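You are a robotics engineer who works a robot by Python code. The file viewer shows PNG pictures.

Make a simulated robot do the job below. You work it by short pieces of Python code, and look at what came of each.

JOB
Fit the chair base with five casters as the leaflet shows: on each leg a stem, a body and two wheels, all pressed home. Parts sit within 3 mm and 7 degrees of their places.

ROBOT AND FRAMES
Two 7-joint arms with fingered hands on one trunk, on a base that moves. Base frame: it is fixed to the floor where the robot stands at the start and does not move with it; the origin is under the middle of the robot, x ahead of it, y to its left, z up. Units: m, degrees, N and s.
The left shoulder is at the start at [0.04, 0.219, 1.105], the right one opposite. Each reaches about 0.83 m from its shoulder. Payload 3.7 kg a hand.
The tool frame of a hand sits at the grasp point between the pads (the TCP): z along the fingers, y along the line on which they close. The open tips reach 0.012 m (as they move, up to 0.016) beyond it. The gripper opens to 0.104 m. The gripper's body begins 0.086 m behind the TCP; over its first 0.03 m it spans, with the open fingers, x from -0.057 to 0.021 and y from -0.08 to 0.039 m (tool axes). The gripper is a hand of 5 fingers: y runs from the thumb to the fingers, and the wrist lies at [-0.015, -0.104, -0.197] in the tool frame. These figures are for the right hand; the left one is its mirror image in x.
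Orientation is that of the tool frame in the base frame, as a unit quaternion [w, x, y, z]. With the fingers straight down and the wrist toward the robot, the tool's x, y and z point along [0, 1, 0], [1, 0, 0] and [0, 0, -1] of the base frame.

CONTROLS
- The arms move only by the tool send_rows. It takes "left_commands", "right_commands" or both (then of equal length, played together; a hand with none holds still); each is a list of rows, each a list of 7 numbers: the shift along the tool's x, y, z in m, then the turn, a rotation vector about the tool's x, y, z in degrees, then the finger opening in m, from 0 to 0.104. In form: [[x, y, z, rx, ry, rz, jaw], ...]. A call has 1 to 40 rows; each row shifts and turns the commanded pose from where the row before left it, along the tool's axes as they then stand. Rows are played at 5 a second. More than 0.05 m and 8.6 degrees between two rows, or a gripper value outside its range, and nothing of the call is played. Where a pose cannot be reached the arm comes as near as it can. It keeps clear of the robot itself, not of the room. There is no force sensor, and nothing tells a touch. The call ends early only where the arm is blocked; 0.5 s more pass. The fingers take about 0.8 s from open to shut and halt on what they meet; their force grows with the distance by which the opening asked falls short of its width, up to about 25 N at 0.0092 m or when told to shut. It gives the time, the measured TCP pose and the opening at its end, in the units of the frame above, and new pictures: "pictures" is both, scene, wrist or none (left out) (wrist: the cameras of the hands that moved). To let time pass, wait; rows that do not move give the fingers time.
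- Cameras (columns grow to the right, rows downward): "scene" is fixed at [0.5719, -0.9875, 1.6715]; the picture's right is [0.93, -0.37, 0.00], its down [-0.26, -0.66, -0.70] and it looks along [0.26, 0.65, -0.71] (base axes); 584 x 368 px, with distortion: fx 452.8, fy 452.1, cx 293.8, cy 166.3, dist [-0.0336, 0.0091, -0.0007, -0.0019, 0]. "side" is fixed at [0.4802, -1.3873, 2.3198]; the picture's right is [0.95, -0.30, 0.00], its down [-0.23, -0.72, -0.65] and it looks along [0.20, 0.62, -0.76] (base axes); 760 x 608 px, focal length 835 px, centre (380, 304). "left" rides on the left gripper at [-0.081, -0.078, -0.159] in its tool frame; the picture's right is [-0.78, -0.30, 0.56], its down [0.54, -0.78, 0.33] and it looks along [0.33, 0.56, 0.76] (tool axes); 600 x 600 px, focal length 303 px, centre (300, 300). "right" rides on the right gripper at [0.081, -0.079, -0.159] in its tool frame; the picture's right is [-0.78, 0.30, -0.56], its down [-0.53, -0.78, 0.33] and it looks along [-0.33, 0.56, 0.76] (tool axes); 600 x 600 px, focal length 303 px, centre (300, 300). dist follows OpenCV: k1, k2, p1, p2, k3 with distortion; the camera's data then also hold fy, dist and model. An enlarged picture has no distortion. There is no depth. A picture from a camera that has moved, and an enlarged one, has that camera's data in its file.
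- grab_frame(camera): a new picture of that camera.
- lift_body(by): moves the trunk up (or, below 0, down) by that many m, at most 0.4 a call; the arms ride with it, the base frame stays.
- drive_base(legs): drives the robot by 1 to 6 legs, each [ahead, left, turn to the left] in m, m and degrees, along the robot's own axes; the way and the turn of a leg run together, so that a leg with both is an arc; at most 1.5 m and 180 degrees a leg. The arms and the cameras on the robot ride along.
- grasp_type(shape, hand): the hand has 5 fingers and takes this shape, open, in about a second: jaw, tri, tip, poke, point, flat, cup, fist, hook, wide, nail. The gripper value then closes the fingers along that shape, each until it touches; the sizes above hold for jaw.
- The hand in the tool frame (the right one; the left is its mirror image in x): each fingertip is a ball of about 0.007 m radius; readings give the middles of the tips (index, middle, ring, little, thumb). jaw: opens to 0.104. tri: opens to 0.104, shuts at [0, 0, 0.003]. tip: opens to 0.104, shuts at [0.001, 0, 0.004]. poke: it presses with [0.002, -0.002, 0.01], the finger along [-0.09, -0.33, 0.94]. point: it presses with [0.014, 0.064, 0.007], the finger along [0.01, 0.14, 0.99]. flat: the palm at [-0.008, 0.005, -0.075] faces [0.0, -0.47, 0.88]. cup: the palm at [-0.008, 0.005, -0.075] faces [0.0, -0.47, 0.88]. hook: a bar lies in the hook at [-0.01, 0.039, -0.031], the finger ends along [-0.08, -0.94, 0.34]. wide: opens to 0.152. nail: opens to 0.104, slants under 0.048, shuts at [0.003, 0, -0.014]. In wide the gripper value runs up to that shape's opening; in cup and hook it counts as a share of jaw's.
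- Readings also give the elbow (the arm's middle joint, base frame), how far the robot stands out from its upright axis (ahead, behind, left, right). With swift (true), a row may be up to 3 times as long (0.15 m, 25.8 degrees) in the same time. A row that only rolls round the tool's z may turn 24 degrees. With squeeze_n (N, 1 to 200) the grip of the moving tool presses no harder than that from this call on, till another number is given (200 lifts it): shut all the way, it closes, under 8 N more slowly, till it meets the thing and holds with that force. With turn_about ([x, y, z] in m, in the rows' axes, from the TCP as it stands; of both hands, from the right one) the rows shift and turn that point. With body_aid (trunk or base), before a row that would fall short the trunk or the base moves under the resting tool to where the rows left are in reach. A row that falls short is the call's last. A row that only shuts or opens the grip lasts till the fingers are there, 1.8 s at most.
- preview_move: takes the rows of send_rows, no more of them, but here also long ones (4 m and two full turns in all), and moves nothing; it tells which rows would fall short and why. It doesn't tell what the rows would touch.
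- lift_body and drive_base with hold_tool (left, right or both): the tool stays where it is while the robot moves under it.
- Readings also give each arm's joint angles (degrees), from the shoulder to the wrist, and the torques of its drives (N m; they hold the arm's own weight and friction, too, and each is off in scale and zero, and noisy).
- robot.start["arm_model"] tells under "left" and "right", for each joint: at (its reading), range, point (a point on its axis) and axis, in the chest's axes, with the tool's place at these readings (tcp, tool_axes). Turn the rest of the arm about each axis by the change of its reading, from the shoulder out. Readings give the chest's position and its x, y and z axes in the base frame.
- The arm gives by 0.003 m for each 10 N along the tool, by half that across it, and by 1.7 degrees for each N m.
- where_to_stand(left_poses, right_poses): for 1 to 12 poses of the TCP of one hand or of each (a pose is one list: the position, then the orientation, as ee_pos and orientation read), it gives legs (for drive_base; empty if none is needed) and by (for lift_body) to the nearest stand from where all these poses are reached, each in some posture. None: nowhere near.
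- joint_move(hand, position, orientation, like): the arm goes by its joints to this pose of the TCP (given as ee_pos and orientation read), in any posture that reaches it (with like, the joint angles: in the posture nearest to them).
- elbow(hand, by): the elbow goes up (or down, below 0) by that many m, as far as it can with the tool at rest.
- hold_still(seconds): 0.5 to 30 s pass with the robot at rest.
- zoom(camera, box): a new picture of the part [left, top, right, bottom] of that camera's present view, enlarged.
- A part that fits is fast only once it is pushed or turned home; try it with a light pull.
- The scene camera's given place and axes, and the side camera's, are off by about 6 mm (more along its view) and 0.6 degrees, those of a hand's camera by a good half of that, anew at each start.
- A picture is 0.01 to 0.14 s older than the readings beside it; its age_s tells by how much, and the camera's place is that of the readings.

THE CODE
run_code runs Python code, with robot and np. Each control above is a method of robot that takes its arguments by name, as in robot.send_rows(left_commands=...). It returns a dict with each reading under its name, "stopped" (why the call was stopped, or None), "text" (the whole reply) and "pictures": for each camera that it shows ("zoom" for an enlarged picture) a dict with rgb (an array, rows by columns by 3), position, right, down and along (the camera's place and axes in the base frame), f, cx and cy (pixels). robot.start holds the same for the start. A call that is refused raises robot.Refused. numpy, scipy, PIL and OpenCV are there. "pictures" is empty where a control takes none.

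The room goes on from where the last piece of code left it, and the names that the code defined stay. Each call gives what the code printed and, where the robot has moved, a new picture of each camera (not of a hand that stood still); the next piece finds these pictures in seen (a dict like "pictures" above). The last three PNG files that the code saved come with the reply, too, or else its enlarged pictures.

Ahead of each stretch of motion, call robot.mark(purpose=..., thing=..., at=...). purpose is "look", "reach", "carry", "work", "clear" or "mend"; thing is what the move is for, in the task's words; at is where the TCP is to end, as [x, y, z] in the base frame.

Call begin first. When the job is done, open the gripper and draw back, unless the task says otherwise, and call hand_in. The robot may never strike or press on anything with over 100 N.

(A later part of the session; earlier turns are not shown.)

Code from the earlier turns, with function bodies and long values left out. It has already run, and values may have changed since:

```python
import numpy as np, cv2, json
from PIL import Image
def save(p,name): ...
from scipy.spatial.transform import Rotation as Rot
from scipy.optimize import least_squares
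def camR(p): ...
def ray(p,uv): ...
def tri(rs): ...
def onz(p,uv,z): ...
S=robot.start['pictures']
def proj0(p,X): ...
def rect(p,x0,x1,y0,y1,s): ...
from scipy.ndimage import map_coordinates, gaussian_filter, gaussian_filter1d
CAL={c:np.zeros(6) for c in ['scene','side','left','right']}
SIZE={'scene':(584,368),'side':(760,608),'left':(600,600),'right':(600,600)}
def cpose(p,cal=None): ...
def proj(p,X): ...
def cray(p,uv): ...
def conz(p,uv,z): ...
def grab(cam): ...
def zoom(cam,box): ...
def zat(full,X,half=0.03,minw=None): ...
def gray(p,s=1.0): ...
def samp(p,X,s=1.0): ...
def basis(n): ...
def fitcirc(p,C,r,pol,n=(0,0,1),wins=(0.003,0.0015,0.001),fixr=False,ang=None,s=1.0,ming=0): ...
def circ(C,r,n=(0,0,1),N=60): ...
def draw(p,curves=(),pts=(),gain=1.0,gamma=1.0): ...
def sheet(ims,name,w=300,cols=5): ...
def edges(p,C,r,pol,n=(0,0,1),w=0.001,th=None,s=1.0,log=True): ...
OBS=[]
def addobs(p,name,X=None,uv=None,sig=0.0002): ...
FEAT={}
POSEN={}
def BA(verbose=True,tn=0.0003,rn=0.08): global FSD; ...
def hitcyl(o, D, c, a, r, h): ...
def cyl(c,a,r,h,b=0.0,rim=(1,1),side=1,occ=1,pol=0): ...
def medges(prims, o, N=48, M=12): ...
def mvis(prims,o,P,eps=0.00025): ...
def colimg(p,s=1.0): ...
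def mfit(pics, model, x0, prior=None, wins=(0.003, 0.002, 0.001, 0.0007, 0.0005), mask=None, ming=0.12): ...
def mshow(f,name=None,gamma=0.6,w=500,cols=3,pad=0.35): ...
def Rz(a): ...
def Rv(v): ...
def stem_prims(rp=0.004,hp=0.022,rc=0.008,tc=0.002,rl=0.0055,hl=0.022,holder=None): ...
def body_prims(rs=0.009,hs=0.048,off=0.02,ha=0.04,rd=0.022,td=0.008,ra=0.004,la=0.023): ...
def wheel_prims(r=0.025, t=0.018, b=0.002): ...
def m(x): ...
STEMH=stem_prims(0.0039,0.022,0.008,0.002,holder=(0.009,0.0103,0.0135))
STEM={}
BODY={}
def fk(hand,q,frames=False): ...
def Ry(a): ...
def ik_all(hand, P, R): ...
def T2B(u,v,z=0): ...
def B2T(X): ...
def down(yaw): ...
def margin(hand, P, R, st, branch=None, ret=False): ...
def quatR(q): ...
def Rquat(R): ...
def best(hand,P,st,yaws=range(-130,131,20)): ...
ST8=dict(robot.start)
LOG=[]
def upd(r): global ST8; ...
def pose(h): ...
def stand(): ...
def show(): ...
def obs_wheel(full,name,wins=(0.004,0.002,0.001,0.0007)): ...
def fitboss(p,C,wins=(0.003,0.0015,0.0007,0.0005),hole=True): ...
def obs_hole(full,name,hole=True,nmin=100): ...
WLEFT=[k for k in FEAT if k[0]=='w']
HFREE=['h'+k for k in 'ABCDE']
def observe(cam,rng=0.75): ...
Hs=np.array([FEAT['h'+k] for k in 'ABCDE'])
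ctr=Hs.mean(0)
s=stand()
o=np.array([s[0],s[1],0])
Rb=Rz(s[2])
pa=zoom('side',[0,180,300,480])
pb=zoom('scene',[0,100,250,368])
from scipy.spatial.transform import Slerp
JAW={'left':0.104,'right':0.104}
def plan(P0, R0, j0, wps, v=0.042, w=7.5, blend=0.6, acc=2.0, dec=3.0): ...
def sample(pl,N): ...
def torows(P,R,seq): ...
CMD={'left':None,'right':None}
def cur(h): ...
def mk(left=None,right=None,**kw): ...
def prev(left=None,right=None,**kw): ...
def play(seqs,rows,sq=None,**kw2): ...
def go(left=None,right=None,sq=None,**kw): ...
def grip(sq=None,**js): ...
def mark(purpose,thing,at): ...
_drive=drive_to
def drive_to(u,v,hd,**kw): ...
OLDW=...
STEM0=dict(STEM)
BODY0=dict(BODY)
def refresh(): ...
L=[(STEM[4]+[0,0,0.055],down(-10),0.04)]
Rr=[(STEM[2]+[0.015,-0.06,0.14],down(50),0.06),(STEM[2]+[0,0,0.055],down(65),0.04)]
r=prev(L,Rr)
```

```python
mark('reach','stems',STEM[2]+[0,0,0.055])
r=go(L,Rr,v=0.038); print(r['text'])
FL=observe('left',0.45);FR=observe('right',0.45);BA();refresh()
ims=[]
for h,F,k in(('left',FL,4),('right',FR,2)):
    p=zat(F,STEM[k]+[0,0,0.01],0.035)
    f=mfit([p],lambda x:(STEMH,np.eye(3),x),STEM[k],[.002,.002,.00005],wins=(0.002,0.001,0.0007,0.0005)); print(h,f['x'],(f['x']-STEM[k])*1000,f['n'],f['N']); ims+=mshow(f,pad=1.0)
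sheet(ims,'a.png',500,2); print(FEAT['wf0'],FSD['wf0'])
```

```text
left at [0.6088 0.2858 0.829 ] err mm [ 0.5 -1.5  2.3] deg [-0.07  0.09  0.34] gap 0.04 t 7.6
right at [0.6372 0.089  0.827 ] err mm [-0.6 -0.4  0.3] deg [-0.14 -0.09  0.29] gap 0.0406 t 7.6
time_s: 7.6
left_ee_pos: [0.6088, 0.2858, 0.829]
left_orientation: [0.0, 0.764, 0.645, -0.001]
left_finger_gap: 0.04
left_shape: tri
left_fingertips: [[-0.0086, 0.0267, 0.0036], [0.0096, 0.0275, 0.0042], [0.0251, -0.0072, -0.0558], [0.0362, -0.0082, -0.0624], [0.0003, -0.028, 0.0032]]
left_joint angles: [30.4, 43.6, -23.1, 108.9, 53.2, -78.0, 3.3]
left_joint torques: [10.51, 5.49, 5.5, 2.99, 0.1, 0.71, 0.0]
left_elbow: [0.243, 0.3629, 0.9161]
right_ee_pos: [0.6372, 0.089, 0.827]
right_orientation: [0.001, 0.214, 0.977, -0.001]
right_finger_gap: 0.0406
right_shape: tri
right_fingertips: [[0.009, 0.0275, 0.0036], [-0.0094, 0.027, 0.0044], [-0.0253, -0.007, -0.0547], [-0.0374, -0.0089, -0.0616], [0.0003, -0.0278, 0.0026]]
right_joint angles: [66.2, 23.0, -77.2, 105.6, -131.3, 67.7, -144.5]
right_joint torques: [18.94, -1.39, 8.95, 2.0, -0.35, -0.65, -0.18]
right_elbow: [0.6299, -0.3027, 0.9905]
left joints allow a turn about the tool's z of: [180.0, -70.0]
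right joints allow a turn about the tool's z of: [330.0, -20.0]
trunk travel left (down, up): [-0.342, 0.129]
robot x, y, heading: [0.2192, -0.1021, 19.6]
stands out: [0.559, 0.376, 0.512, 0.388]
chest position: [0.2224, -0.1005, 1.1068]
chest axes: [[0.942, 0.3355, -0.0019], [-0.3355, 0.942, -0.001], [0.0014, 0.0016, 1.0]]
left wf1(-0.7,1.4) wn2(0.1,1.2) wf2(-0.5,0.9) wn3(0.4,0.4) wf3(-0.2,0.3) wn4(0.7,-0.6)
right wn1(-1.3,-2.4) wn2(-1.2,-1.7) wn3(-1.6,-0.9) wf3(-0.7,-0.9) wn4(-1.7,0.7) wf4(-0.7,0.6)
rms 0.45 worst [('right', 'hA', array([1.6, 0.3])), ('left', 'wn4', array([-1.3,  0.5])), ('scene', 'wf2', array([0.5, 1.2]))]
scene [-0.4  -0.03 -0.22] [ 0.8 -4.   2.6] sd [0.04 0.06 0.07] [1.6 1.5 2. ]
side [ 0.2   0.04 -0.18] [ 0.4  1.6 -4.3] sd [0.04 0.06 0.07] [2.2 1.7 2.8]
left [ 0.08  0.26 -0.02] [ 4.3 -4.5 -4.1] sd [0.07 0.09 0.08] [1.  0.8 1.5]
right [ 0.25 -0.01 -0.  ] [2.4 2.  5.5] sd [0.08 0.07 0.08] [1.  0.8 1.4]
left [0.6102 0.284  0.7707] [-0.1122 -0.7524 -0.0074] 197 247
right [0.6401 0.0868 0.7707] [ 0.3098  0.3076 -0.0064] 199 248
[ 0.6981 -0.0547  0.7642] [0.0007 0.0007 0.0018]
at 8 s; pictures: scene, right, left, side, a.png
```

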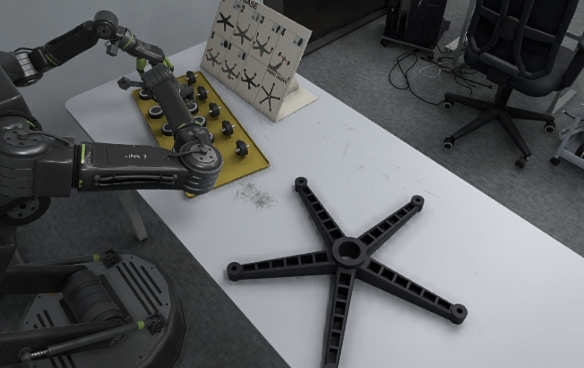

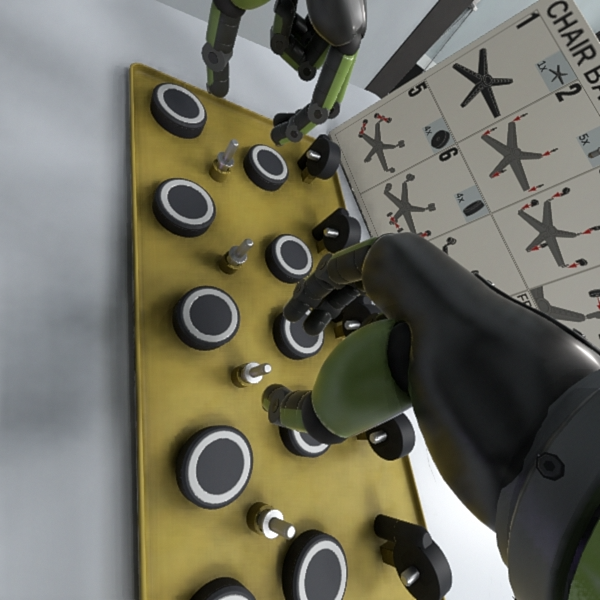

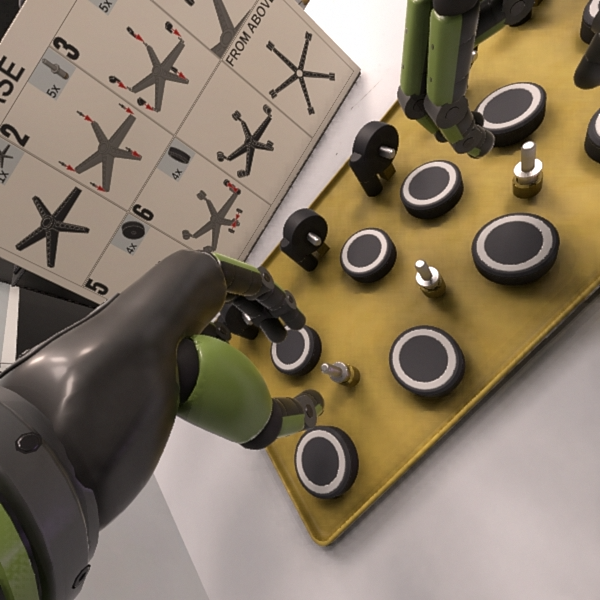

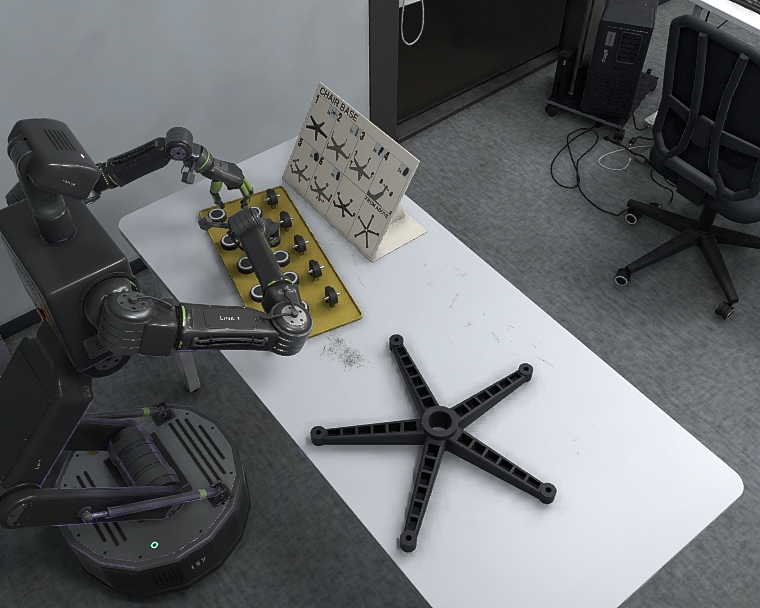

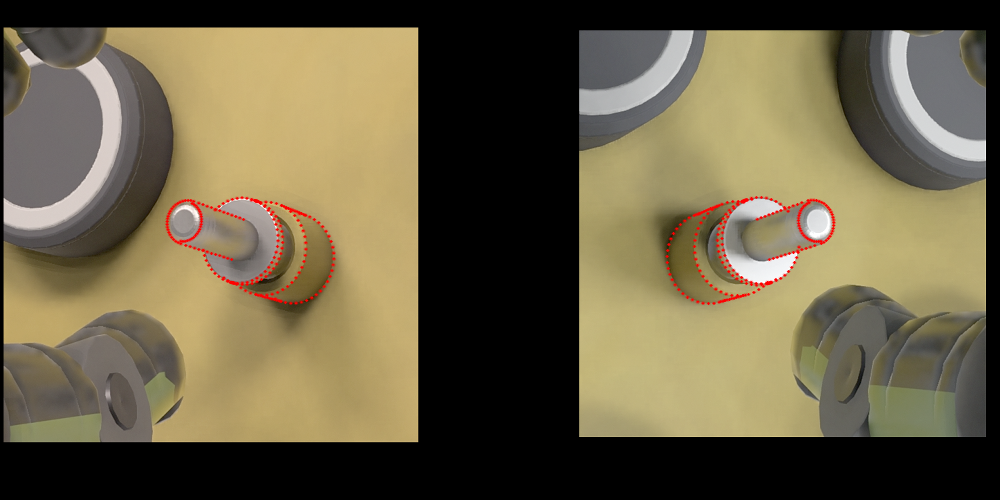

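```python
for k,v in POSEN.items(): print(k,np.degrees(v[:3]).round(2),(v[3:]*1000).round(1))
def ballc(p,X,r=0.007):
    o,_=cpose(p); return circ(X,r,X-o)
ims=[]
for cam,F in(('left',FL),('right',FR)):
    for h in('left','right'):
        P,R=pose(h); T=np.array(ST8[h+'_fingertips'])[[0,1,4]]@R.T+P
        p=zat(F,P,0.035 if h==cam else 0.045)
        if p is None: continue
        ims.append(draw(p,[ballc(p,X) for X in T],gamma=0.5))
sheet(ims,'a.png',600,2)
```

```text
('left', np.float64(0.5083), np.float64(0.0843), np.float64(1.1874)) [ 0.05 -0.03  0.01] [ 0.2 -0.3  0.2]
('right', np.float64(0.3773), np.float64(-0.1049), np.float64(1.1991)) [ 0.16 -0.06  0.04] [ 0.1 -0.  -0.6]
('left', np.float64(0.6733), np.float64(0.1476), np.float64(1.1882)) [-0.02  0.1   0.03] [0.3 0.4 0.4]
('right', np.float64(0.6111), np.float64(-0.0736), np.float64(1.1999)) [ 0.01  0.1  -0.01] [0.2 0.  0.1]
('left', np.float64(0.5184), np.float64(0.2201), np.float64(0.9869)) [-0.02 -0.04 -0.05] [-0.4 -0.2 -0.6]
('right', np.float64(0.5302), np.float64(0.0516), np.float64(0.9884)) [-0.14 -0.03 -0.03] [-0.2  0.1  0.6]
at 8 s; pictures: a.png
```

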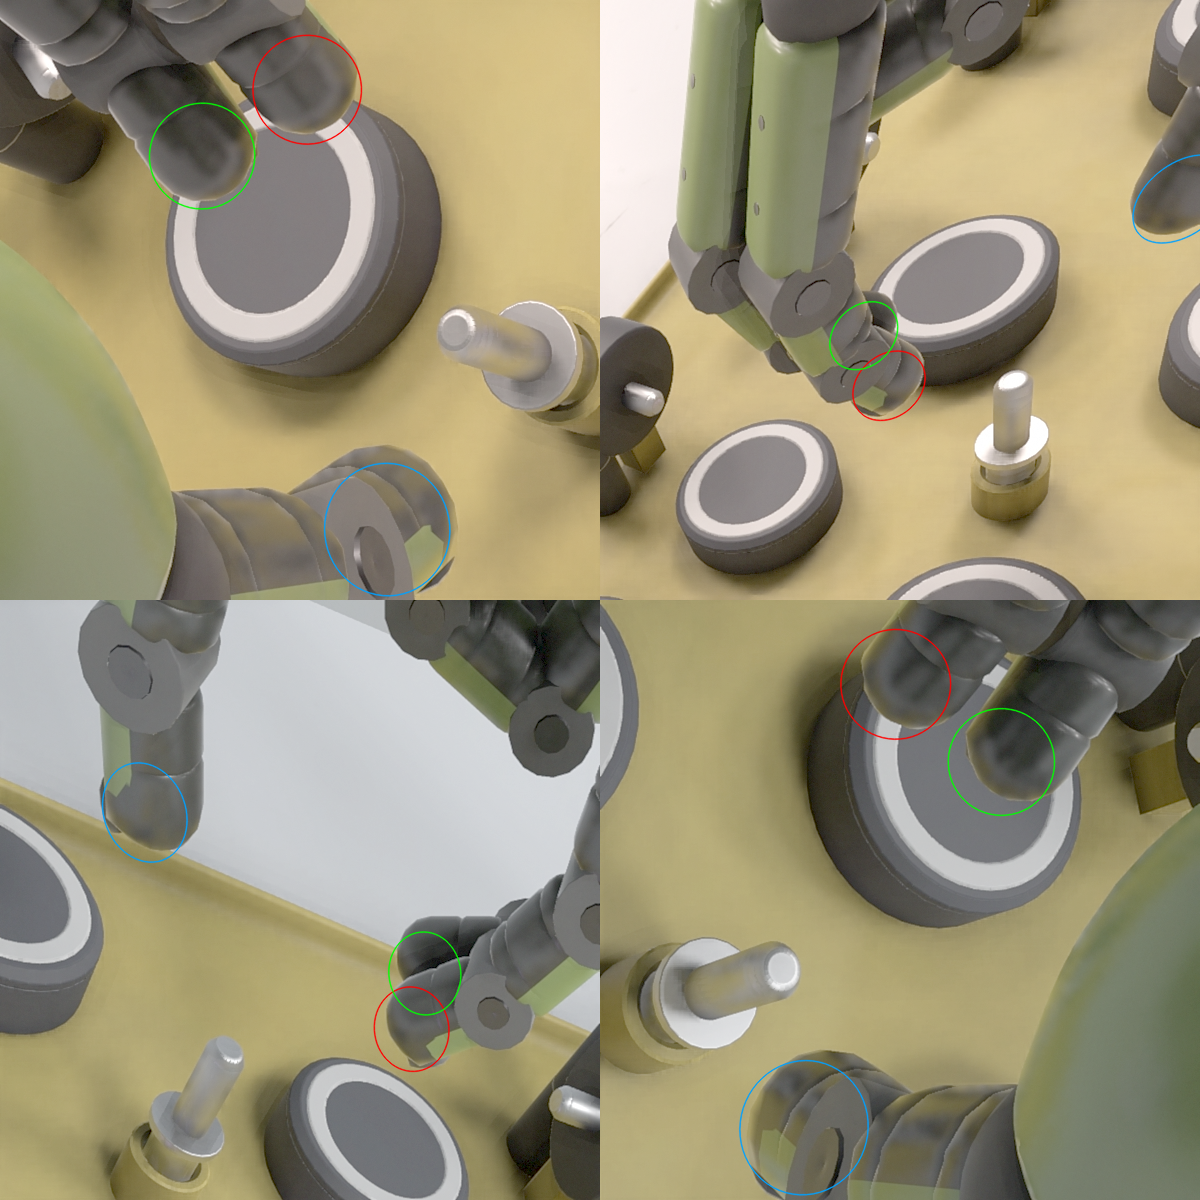

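```python
def aim(h,P,R=None):
    Pm,Rm=pose(h); Pc,Rc=cur(h)
    return np.array(P)+(Pc-Pm),(Rc if R is None else R@Rm.T@Rc)
tl=np.array([0.6102,0.2842,0.7707]); tr=np.array([0.6400,0.0867,0.7707])
Rl,Rr_=down(-10),down(65)
gl=tl+[0,0,0.0125]-0.0022*Rl[:,1]; gr=tr+[0,0,0.0125]-0.0022*Rr_[:,1]
mark('reach','stems',gr)
r=go([aim('left',gl,Rl)+(0.024,)],[aim('right',gr,Rr_)+(0.024,)],v=0.015)
def peek(hs=('left','right'),half=0.035,off=(0,0,0.008),name='a.png',other=True):
    ims=[]
    for h in hs:
        P,R=pose(h); X=P+R@np.array(off)
        for cam in ([h,'left' if h=='right' else 'right'] if other else [h]):
            p=zat(grab(cam),X,half)
            if p is not None: ims.append(draw(p,gamma=0.6))
    sheet(ims,name,500,2)
peek()
```

```text
left at [0.6063 0.2858 0.7832] err mm [-1.2 -0.3  2.3] deg [0.09 0.07 0.21] gap 0.0236 t 9.2
right at [0.6399 0.0855 0.7864] err mm [0.2 0.4 3.5] deg [ 0.04 -0.36 -0.  ] gap 0.0215 t 9.2
at 9 s; pictures: scene, right, left, side, a.png
```

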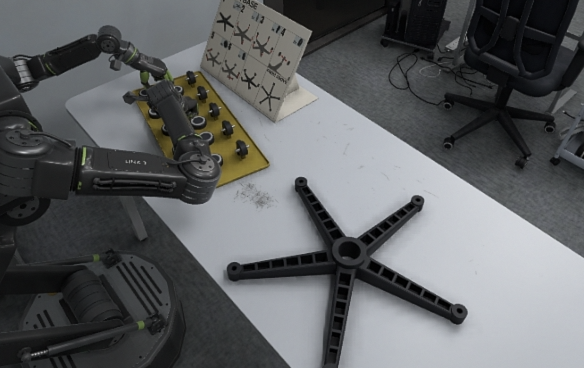

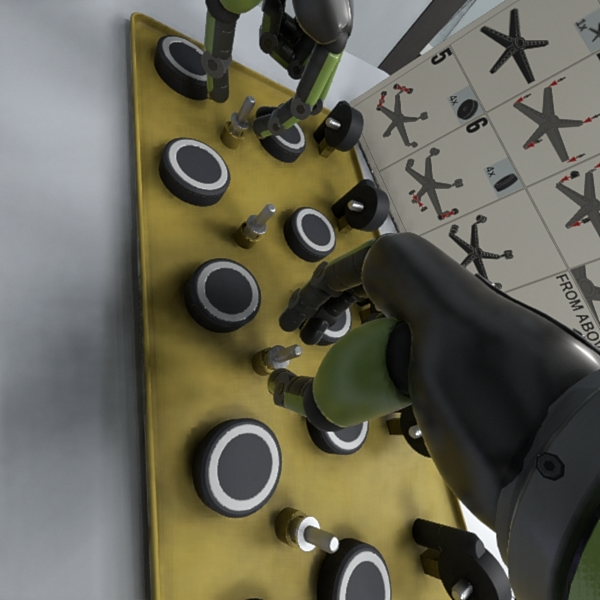

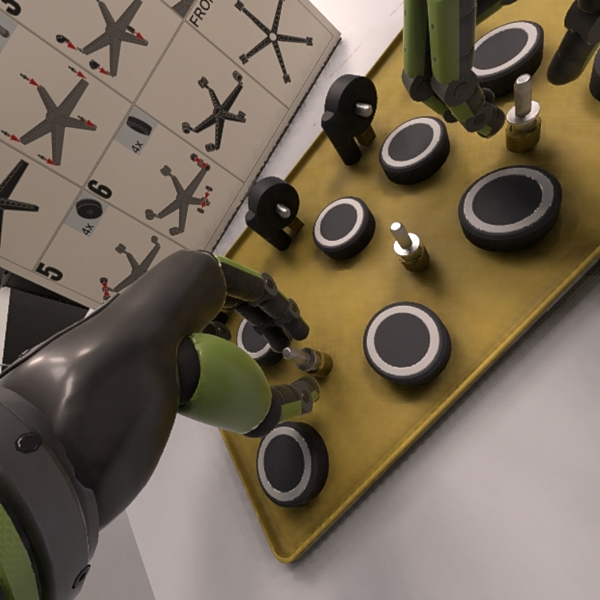

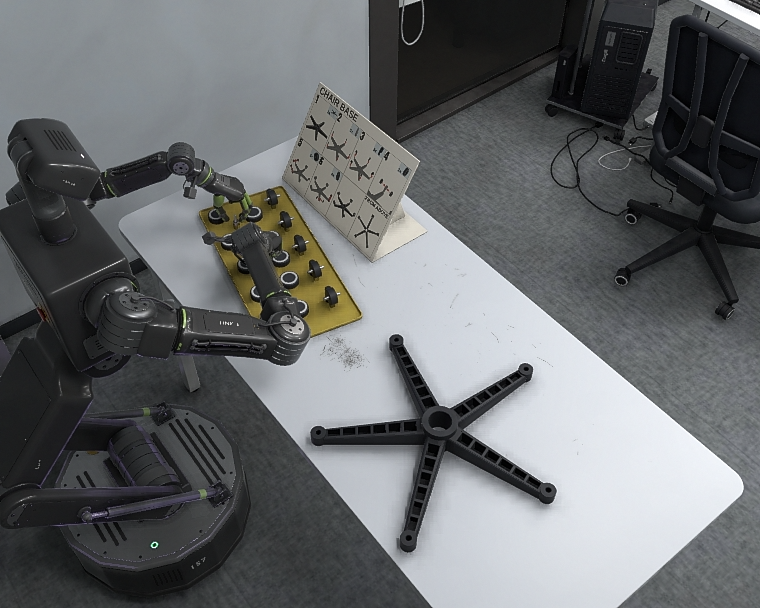

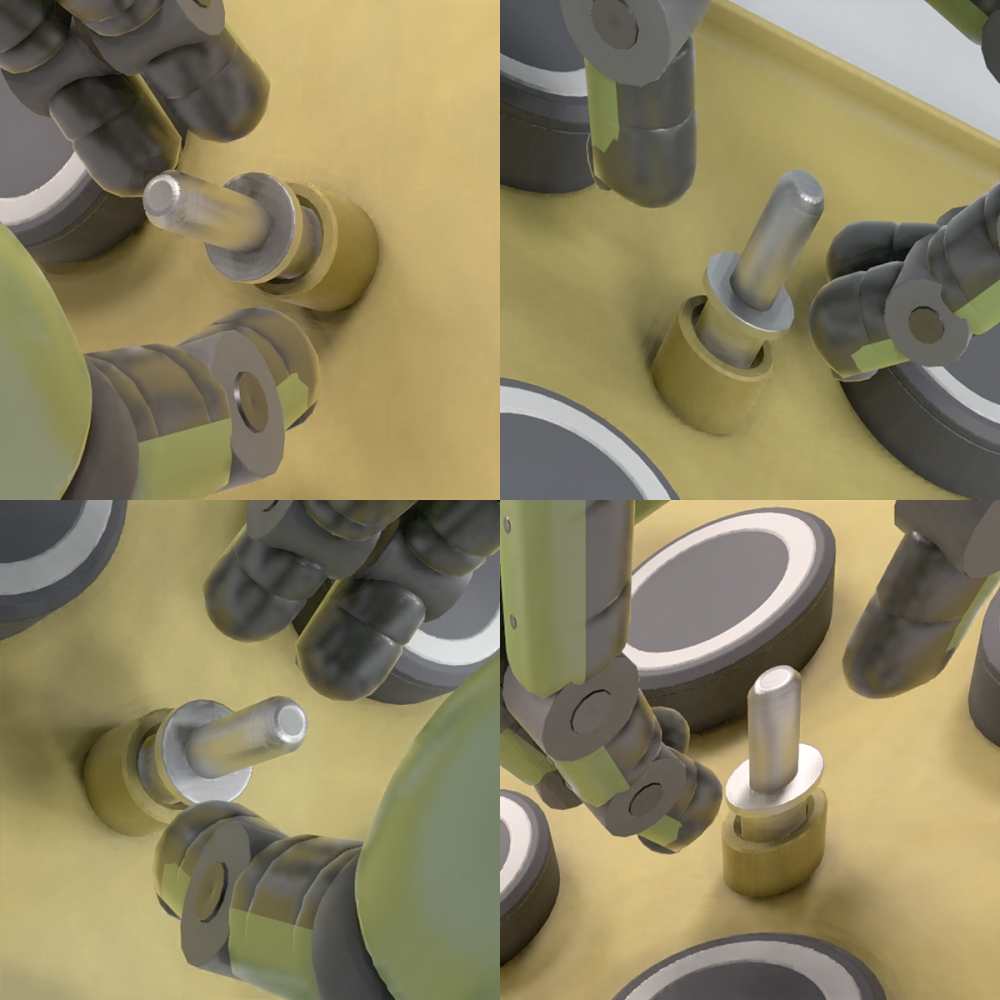

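```python
r=robot.grab_frame(camera='right'); print(r['text']); print(r.keys())
CAMT={}
for h in('left','right'):
    P=np.array(robot.start[h+'_ee_pos']);R=quatR(robot.start[h+'_orientation']); p=S[h]
    CAMT[h]=((p['position']-P)@R,R.T@camR(p)); print(h,CAMT[h])
def toolfromcam(p):
    t,Rc=CAMT[p['cam']]; U,_,Vt=np.linalg.svd(camR(p)@Rc.T); R=U@Vt; return p['position']-R@t,R
for h in('left','right'):
    F=grab(h); print(h,toolfromcam(F)[0],pose(h)[0],CMD[h][0])
print(LOG[-1]['chest position'],LOG[-1]['left_fingertips'],LOG[-1]['right_fingertips'])
```

```text
taken
dict_keys(['stopped', 'text', 'taken', 'pictures'])
left (array([-0.0812, -0.0801, -0.1584]), array([[-0.7755,  0.536 ,  0.3337],
       [-0.2973, -0.7763,  0.556 ],
       [ 0.557 ,  0.3319,  0.7612]]))
right (array([ 0.0796, -0.079 , -0.1578]), array([[-0.7772, -0.533 , -0.3344],
       [ 0.2953, -0.7783,  0.5541],
       [-0.5556,  0.3319,  0.7623]]))
left [0.6082 0.2867 0.7856] [0.6063 0.2858 0.7832] [0.6075 0.2861 0.7809]
right [0.6378 0.0864 0.7854] [0.6399 0.0855 0.7864] [0.6397 0.0851 0.7829]
[0.2223, -0.1005, 1.1068] [[-0.0088, 0.0197, 0.0038], [0.0089, 0.0187, 0.0045], [0.0251, -0.0072, -0.0558], [0.0364, -0.008, -0.0613], [0.0007, -0.0201, 0.0027]] [[0.0096, 0.0194, 0.0047], [-0.0086, 0.0192, 0.0037], [-0.0253, -0.007, -0.0547], [-0.0362, -0.0087, -0.0624], [0.0001, -0.0191, 0.0032]]
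at 9 s; pictures: none, as the robot has not moved
```

```python
NOM={'left':np.array([-0.081,-0.078,-0.159]),'right':np.array([0.081,-0.079,-0.159])}
rd=[robot.start,LOG[2],LOG[3],LOG[4]]
for h in('left','right'):
    ks=[]
    for o in OBS:
        if o['cam']==h and o['key'] not in [k[0] for k in ks]: ks.append((o['key'],o['o'],o['R']))
    F=grab(h); ks.append((0,F['position'],camR(F)))
    for (k,o,Rc),r in zip(ks,rd):
        P=np.array(r[h+'_ee_pos']);R=quatR(r[h+'_orientation'])
        print(h,((o-P)@R*1000).round(1),Rot.from_matrix(R.T@Rc).as_rotvec(degrees=True).round(2))
for i in range(3):
    F=grab('left'); print(F['position'],F['right'],F['age_s'])
print(seen['left']['position'])
```

```text
left [ -81.2  -80.1 -158.4] [ -38.59  -38.47 -143.54]
left [ -81.8  -78.4 -160.8] [ -38.66  -38.48 -143.63]
left [ -80.2  -78.3 -157.7] [ -38.53  -38.65 -143.51]
left [ -79.7  -78.4 -160.9] [ -38.49  -38.49 -143.57]
right [  79.6  -79.  -157.8] [-38.57  38.39 143.76]
right [  80.7  -81.  -159.8] [-38.53  38.64 143.59]
right [  81.2  -78.9 -161.5] [-38.82  38.46 143.61]
right [  82.   -79.2 -156.7] [-38.62  38.4  143.63]
[0.5151 0.2207 0.9439] [-0.4294 -0.71   -0.5581] 0.103
[0.5151 0.2207 0.9439] [-0.4294 -0.71   -0.5581] 0.103
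[0.5151 0.2207 0.9439] [-0.4294 -0.71   -0.5581] 0.103
[0.5151 0.2207 0.9439]
at 9 s; pictures: none, as the robot has not moved
```

```python
def pkey(p): return (p['cam'],)+tuple(np.round(p['position'],4))
def cpose(p,cal=None):
    c=(CAL[p['cam']]+POSEN.get(pkey(p),0)) if cal is None else cal
    R=camR(p); U,_,Vt=np.linalg.svd(R); R=U@Vt
    return np.array(p['position'])+R@c[3:], R@Rot.from_rotvec(c[:3]).as_matrix()
RCT={'left':Rot.from_rotvec([-38.56,-38.51,-143.58],degrees=True).as_matrix(),'right':Rot.from_rotvec([-38.6,38.48,143.62],degrees=True).as_matrix()}
NOM={'left':np.array([-0.0808,-0.0785,-0.159]),'right':np.array([0.0808,-0.079,-0.159])}
def tool(p):
    o,Rc=cpose(p,POSEN.get(pkey(p),np.zeros(6))); R=Rc@RCT[p['cam']].T; return o-R@NOM[p['cam']],R
FL=observe('left',0.45);FR=observe('right',0.45)
for tn,rn in[(0.0003,0.08),(0.001,0.1)]:
    BA(tn=tn,rn=rn); print(FEAT['wf0'],FSD['wf0'])
    for k,v in POSEN.items(): print('  ',k[0],np.degrees(v[:3]).round(2),(v[3:]*1000).round(1))
refresh()
for h,F,k in(('left',FL,4),('right',FR,2)):
    P,R=tool(F); print(h,'tool',P,'cmd err',((P-CMD[h][0])*1000).round(1),Rot.from_matrix(R@CMD[h][1].T).as_rotvec(degrees=True).round(2),'stem in tool',((STEM[k]-P)@R*1000).round(1))
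```

```text
left wf2(2.3,-0.7) wn3(0.7,0.6) wf3(2.3,0.3)
right wn1(-1.8,1.0) wn2(-1.7,-0.4) wn3(-1.3,-1.7) wf3(-2.7,-1.4)
rms 0.51 worst [('left', 'wn3', array([-0. , -1.9])), ('right', 'wn1', array([-0.4, -1.8])), ('right', 'wn1', array([0.6, 1.5]))]
scene [-0.4  -0.04 -0.21] [ 0.7 -3.7  1.9] sd [0.04 0.06 0.07] [1.5 1.5 1.9]
side [ 0.19  0.04 -0.18] [ 0.3  1.8 -5.5] sd [0.04 0.06 0.07] [2.1 1.7 2.6]
left [-0.    0.31  0.02] [ 4.6 -4.4 -4. ] sd [0.07 0.09 0.08] [1.  0.8 1.4]
right [ 0.23 -0.01 -0.02] [2.7 2.  4.8] sd [0.08 0.06 0.07] [1.  0.7 1.4]
[ 0.6977 -0.0548  0.7639] [0.0006 0.0006 0.0018]
   left [ 0.11 -0.06 -0.01] [-0.1 -0.3 -0.1]
   right [ 0.13 -0.07  0.02] [-0.   0.  -0.6]
   left [0.01 0.04 0.04] [0.2 0.3 0.3]
   right [ 0.    0.06 -0.01] [0.1 0.1 0.4]
   left [ 0.01 -0.07 -0.07] [-0.5 -0.1 -0.9]
   right [-0.15 -0.09 -0.01] [-0.7 -0.1  1. ]
   left [-0.13  0.11  0.04] [ 0.6 -0.   0.7]
   right [ 0.04  0.1  -0.  ] [ 0.7  0.1 -0.8]
rms 0.3 worst [('scene', 'wf2', array([0. , 0.9])), ('right', 'wn2', array([-0.8,  0.1])), ('scene', 'wf1', array([ 0.8, -0.7]))]
scene [-0.4  -0.06 -0.21] [-0.7 -4.5  4.3] sd [0.04 0.07 0.08] [1.9 1.6 2.7]
side [ 0.2   0.02 -0.17] [-0.6  1.2 -2. ] sd [0.04 0.07 0.08] [2.5 1.9 4. ]
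left [-0.    0.33  0.01] [ 3.6 -2.8 -3.5] sd [0.09 0.1  0.09] [1.2 1.1 1.7]
right [ 0.18 -0.07 -0.04] [1.8 0.6 4.5] sd [0.09 0.07 0.09] [1.2 1.  1.7]
[ 0.6967 -0.0532  0.7641] [0.001 0.001 0.002]
   left [ 0.05 -0.01  0.01] [-0.3 -0.8 -0.1]
   right [ 0.09 -0.04 -0.03] [-0.2  0.3 -1.6]
   left [0.03 0.02 0.04] [0.3 0.3 0.5]
   right [-0.01 -0.   -0.01] [0.1 0.3 0.7]
   left [-0.05 -0.01 -0.06] [-0.5 -0.4 -1.6]
   right [-0.07 -0.01  0.01] [-0.9 -0.1  1.7]
   left [-0.03  0.06  0.01] [1.4 0.2 0.9]
   right [0.03 0.04 0.02] [ 1.3 -0.4 -0.6]
left tool [0.6063 0.286  0.7833] cmd err [-1.3 -0.1  2.4] [0.05 0.17 0.15] stem in tool [ 0.6  2.6 12.7]
right tool [0.6396 0.0857 0.7855] cmd err [-0.1  0.6  2.6] [ 0.02 -0.39 -0.04] stem in tool [ 2.1  1.5 14.9]
at 9 s; pictures: 196_zoom.png, 197_zoom.png, 198_zoom.png
```

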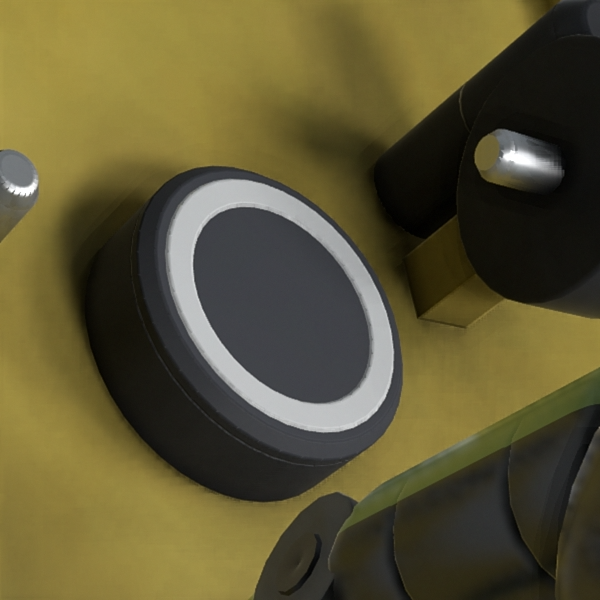

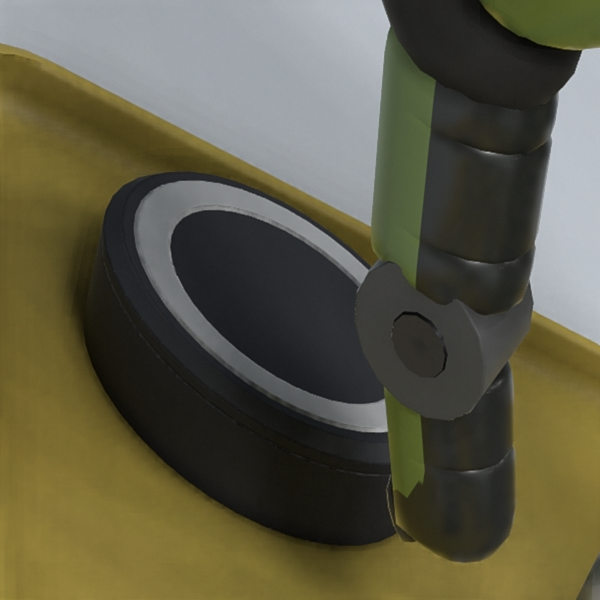

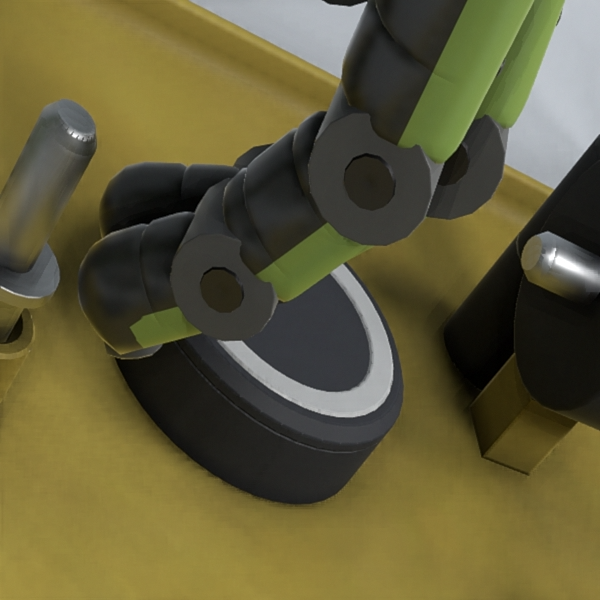

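```python
r=grip(left=0,right=0); print(r['left_fingertips'],r['right_fingertips'])
peek(name='a.png')
def rel(h,d=(0,0,0),rv=None,j=None):
    P,R=cur(h); return (P+np.array(d,float),R if rv is None else Rv(rv)@R,j)
```

```text
left at [0.606  0.2862 0.7813] err mm [-1.5  0.1  0.4] deg [0.01 0.16 0.21] gap 0.0001 t 11.0
right at [0.6398 0.0855 0.7872] err mm [0.1 0.4 4.3] deg [ 0.12 -0.5  -0.14] gap 0.0 t 11.0
[[-0.0058, 0.0018, 0.0016], [0.009, -0.0006, 0.0001], [0.0239, -0.0082, -0.0622], [0.0357, -0.0082, -0.0681], [0.0013, -0.0023, 0.002]] [[0.0057, -0.001, 0.002], [-0.0091, -0.0018, 0.0006], [-0.0247, -0.007, -0.0638], [-0.0356, -0.0067, -0.0676], [0.0004, 0.0013, 0.0007]]
at 13 s; pictures: scene, right, left, side, a.png
```

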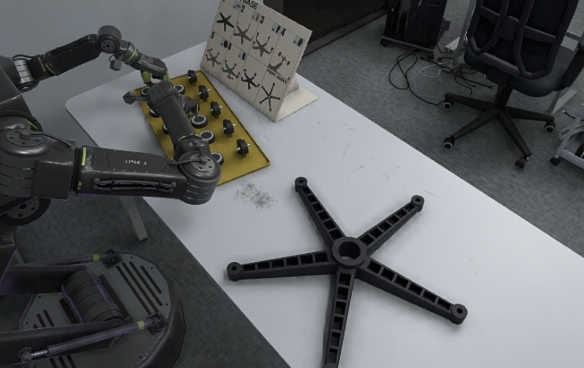

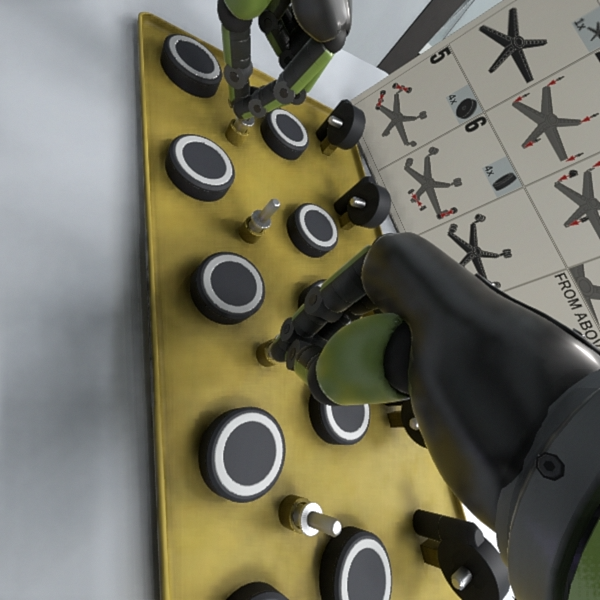

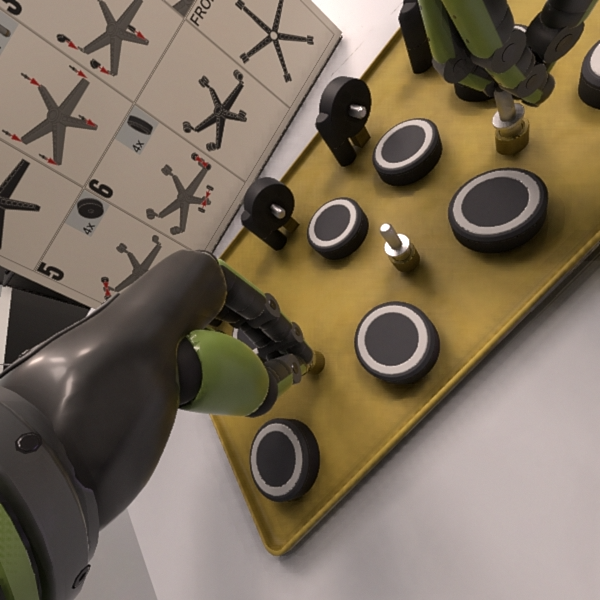

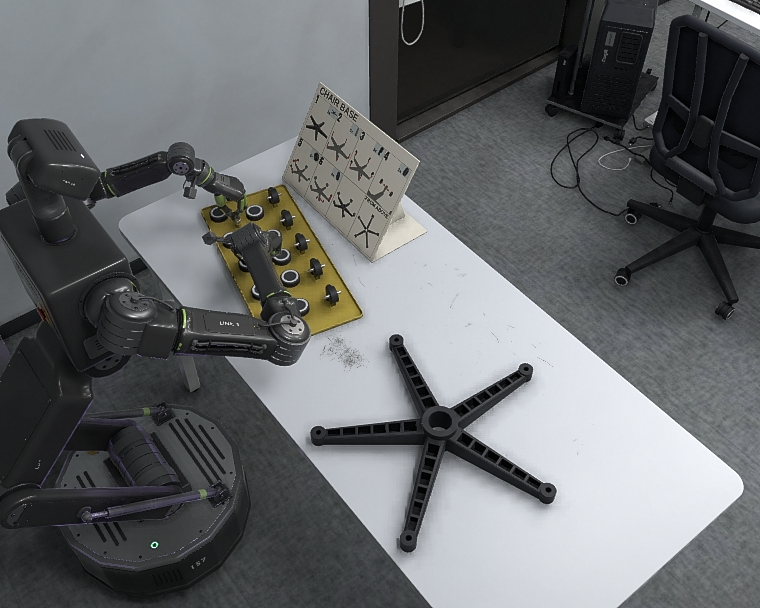

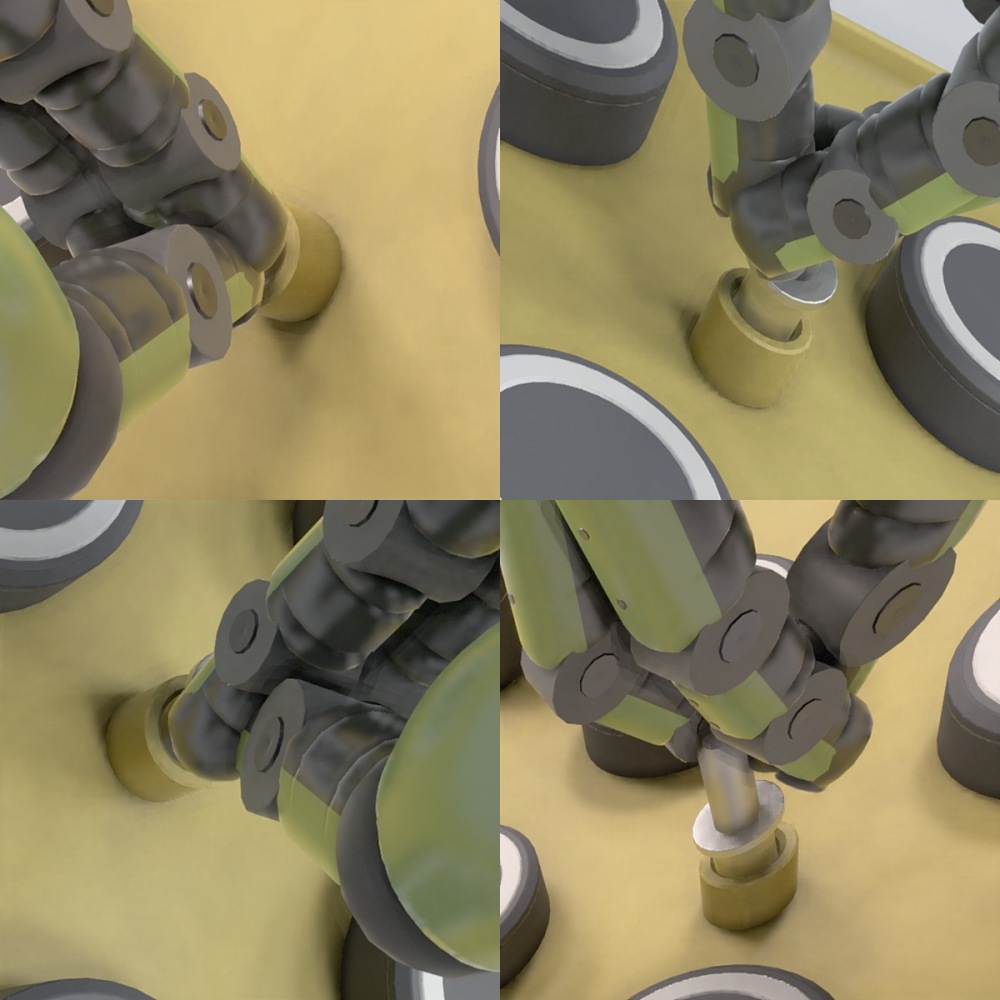

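```python
mark('mend','stems',cur('right')[0]+[0,0,0.04])
seqs={h:[cur(h)+(j,) for j in(0.006,0.012,0.02,0.03)] for h in('left','right')}
r=play(seqs,{h:torows(*cur(h),seqs[h]) for h in seqs}); print(r['left_fingertips'],r['right_fingertips'])
peek(name='a.png')
```

```text
left at [0.6063 0.2859 0.7813] err mm [-1.2 -0.2  0.4] deg [0.25 0.06 0.21] gap 0.0273 t 15.8
right at [0.6389 0.0857 0.7859] err mm [-0.8  0.6  3. ] deg [ 0.12 -0.5   0.11] gap 0.0298 t 15.8
[[-0.0091, 0.0221, 0.0045], [0.0085, 0.022, 0.004], [0.0252, -0.0061, -0.0559], [0.037, -0.0089, -0.0618], [0.0006, -0.0229, 0.0035]] [[0.0093, 0.0241, 0.0053], [-0.0094, 0.0254, 0.0043], [-0.0255, -0.0067, -0.0563], [-0.0354, -0.0084, -0.0615], [-0.0016, -0.0234, 0.0033]]
at 17 s; pictures: scene, right, left, side, a.png
```

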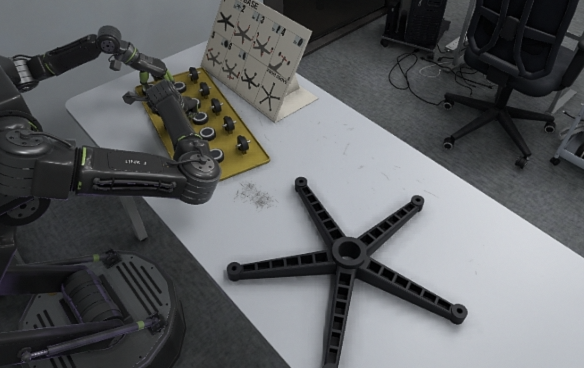

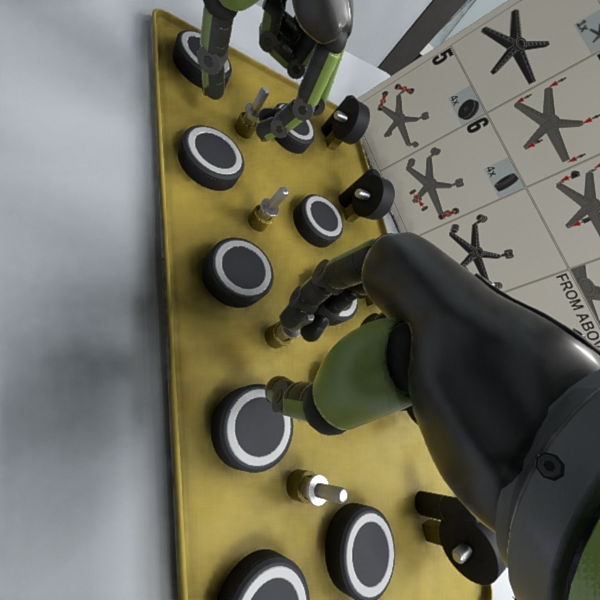

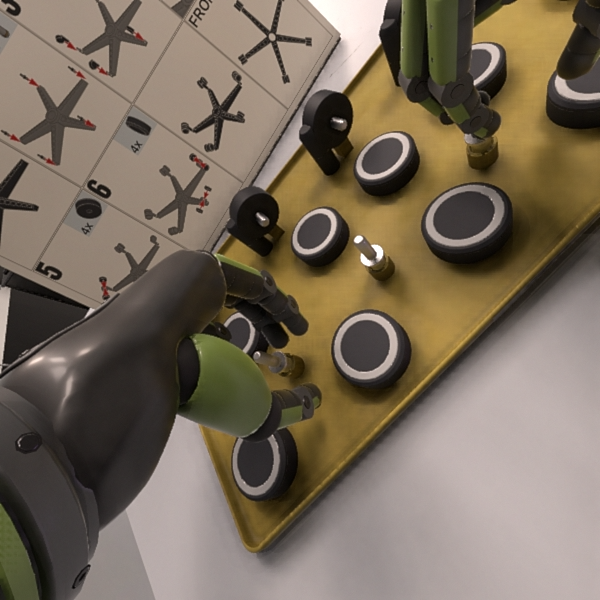

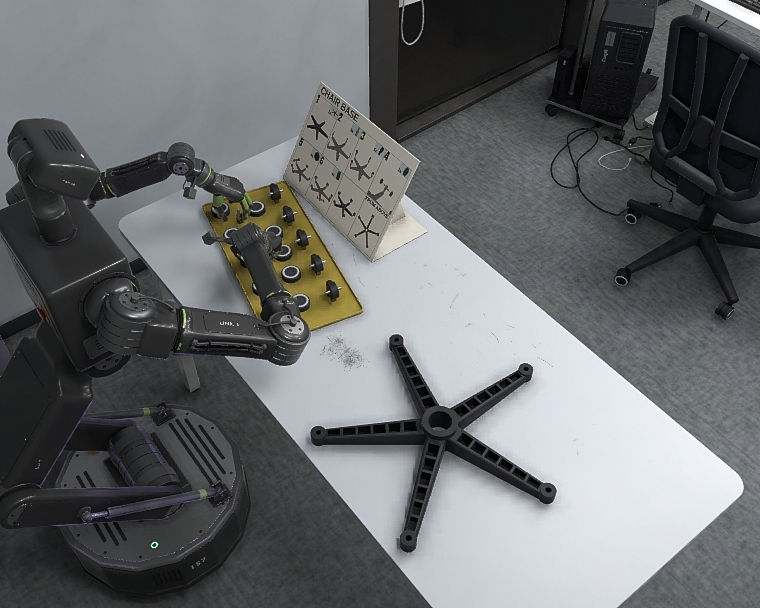

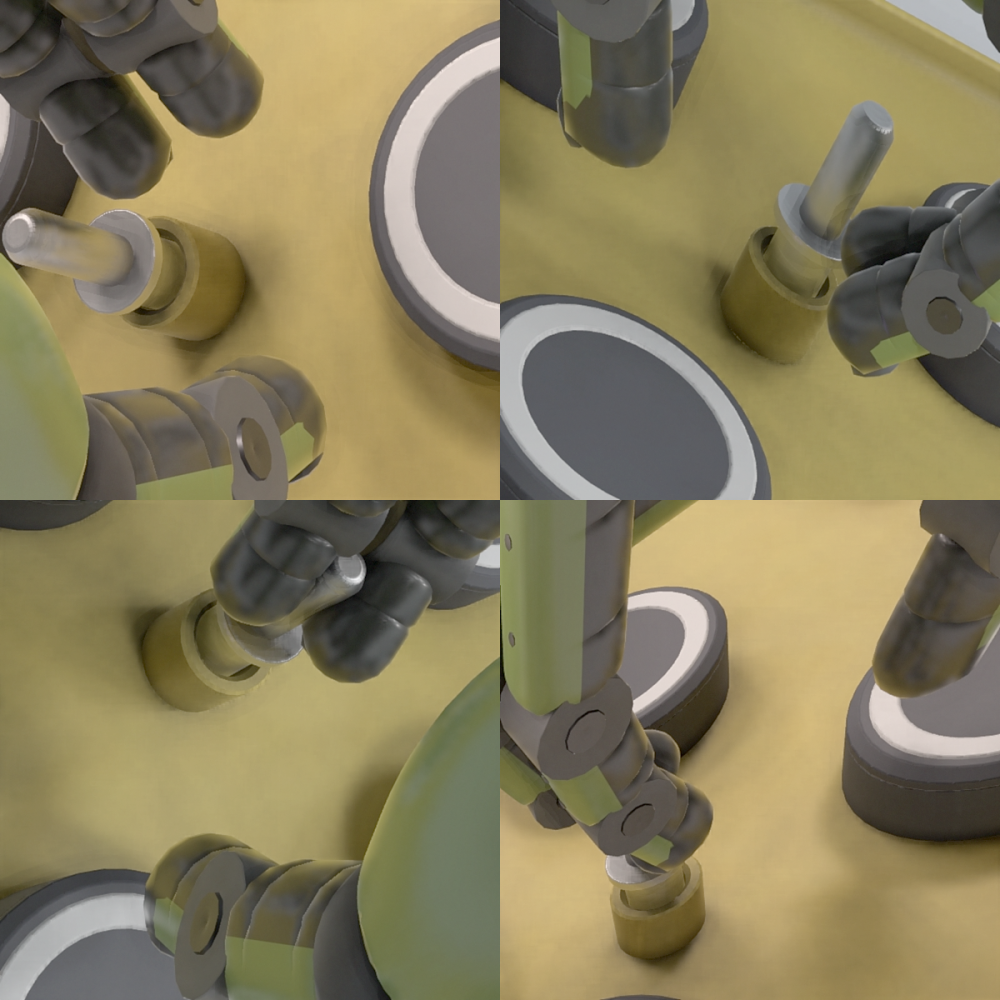

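```python
# wheels have moved: keep the old features for calibration, make new ones
SD=grab('side'); FL=grab('left');FR=grab('right')
WOLD={k:FEAT[k].copy() for k in WLEFT}
def findwheel(F,X,wins=(0.005,0.002,0.001,0.0007),search=0.03):
    p=zat(F,X,0.033+search)
    if p is None: return None
    g=np.arange(-search,search+1e-6,0.002); G=np.array([[a,b,0] for a in g for b in g])+X
    c1=circ([0,0,0],0.019,N=25);c2=circ([0,0,0],0.013,N=25);c3=circ([0,0,0],0.0235,N=25)
    sc=np.nan_to_num(np.median(samp(p,G[:,None]+c1)-np.maximum(samp(p,G[:,None]+c2),samp(p,G[:,None]+c3)),axis=1),nan=-99); X=G[sc.argmax()]
    f1=fitcirc(p,X,0.0214,-1,wins=wins[1:])
    if f1 is None or f1['n']<70 or abs(f1['r']-0.0214)>0.0006: return None
    return f1['C']
for nm,F in(('side',SD),('left',FL),('right',FR)):
    for k in WOLD:
        C=findwheel(F,WOLD[k]+[0.012,0.015,0],search=0.016)
        if C is not None: print(nm,k,((C-WOLD[k])*1000).round(1))
P,R=tool(FR); X=P+R@np.array([0,0.022,0.008])
pics=[zat(F,X,0.022) for F in(FR,FL)]
T=np.array(ST8['right_fingertips'])[[0,1]]@R.T+P
sheet([draw(p,[ballc(p,t) for t in T],gamma=0.5) for p in pics],'a.png',700,2)
```

```text
side wf0 [ 8.  18.8  0. ]
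side wf1 [ 9.4 18.8  0. ]
side wf2 [10.2 18.8  0. ]
side wf3 [11.2 18.8  0. ]
side wf4 [12.3 19.   0. ]
left wn2 [10.4 20.6  0. ]
left wf2 [10.8 19.7  0. ]
left wn3 [11.1 21.1  0. ]
left wf3 [11.7 20.2  0. ]
left wn4 [12.4 22.   0. ]
right wf0 [ 6.7 19.1  0. ]
right wn1 [ 7.9 19.4  0. ]
right wn2 [ 9.2 19.4  0. ]
right wn3 [10.  19.2  0. ]
right wf3 [ 9.6 18.3  0. ]
at 23 s; pictures: a.png
```

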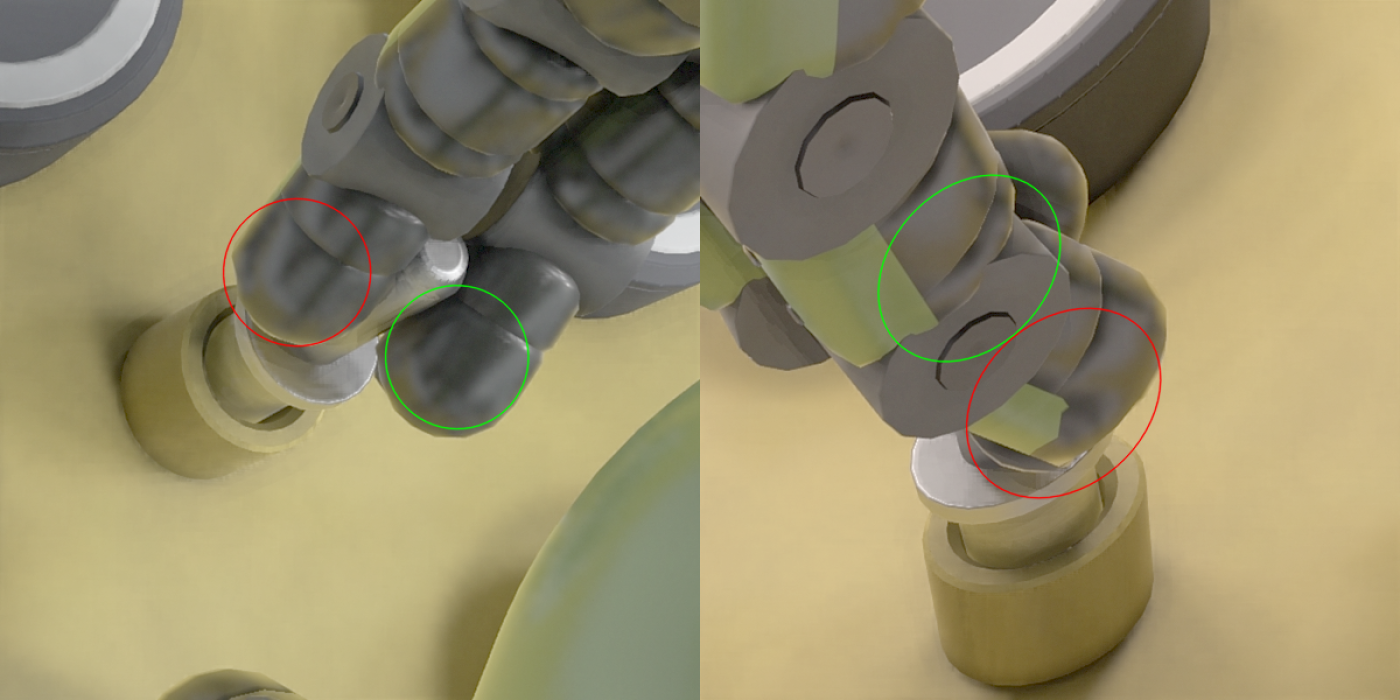

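```python
P,R=cur('right'); mark('mend','tray',P-0.022*R[:,1])
r=go([rel('left',(0,0,0.04))],[rel('right',-0.022*R[:,1])],v=0.008)
SD=grab('side'); FL=grab('left');FR=grab('right')
for k in ['wf0','wf2','wf4']:
    C=findwheel(SD,WOLD[k]+[0.005,0.01,0],search=0.016)
    if C is not None: print(k,((C-WOLD[k])*1000).round(1))
P,R=tool(FR); X=P+R@np.array([0,0.022,0.008])
sheet([draw(zat(F,X,0.025),gamma=0.5) for F in(FR,FL)],'a.png',600,2)
```

```text
left at [0.6067 0.2854 0.8234] err mm [-0.8 -0.7  2.5] deg [0.25 0.06 0.21] gap 0.0273 t 25.2
right at [0.6292 0.0663 0.7834] err mm [-1.1  1.1  0.5] deg [ 0.15 -0.39 -0.  ] gap 0.0286 t 25.2
wf0 [ 8.1 18.7  0. ]
wf4 [12.2 19.   0. ]
at 25 s; pictures: scene, right, left, side, a.png
```

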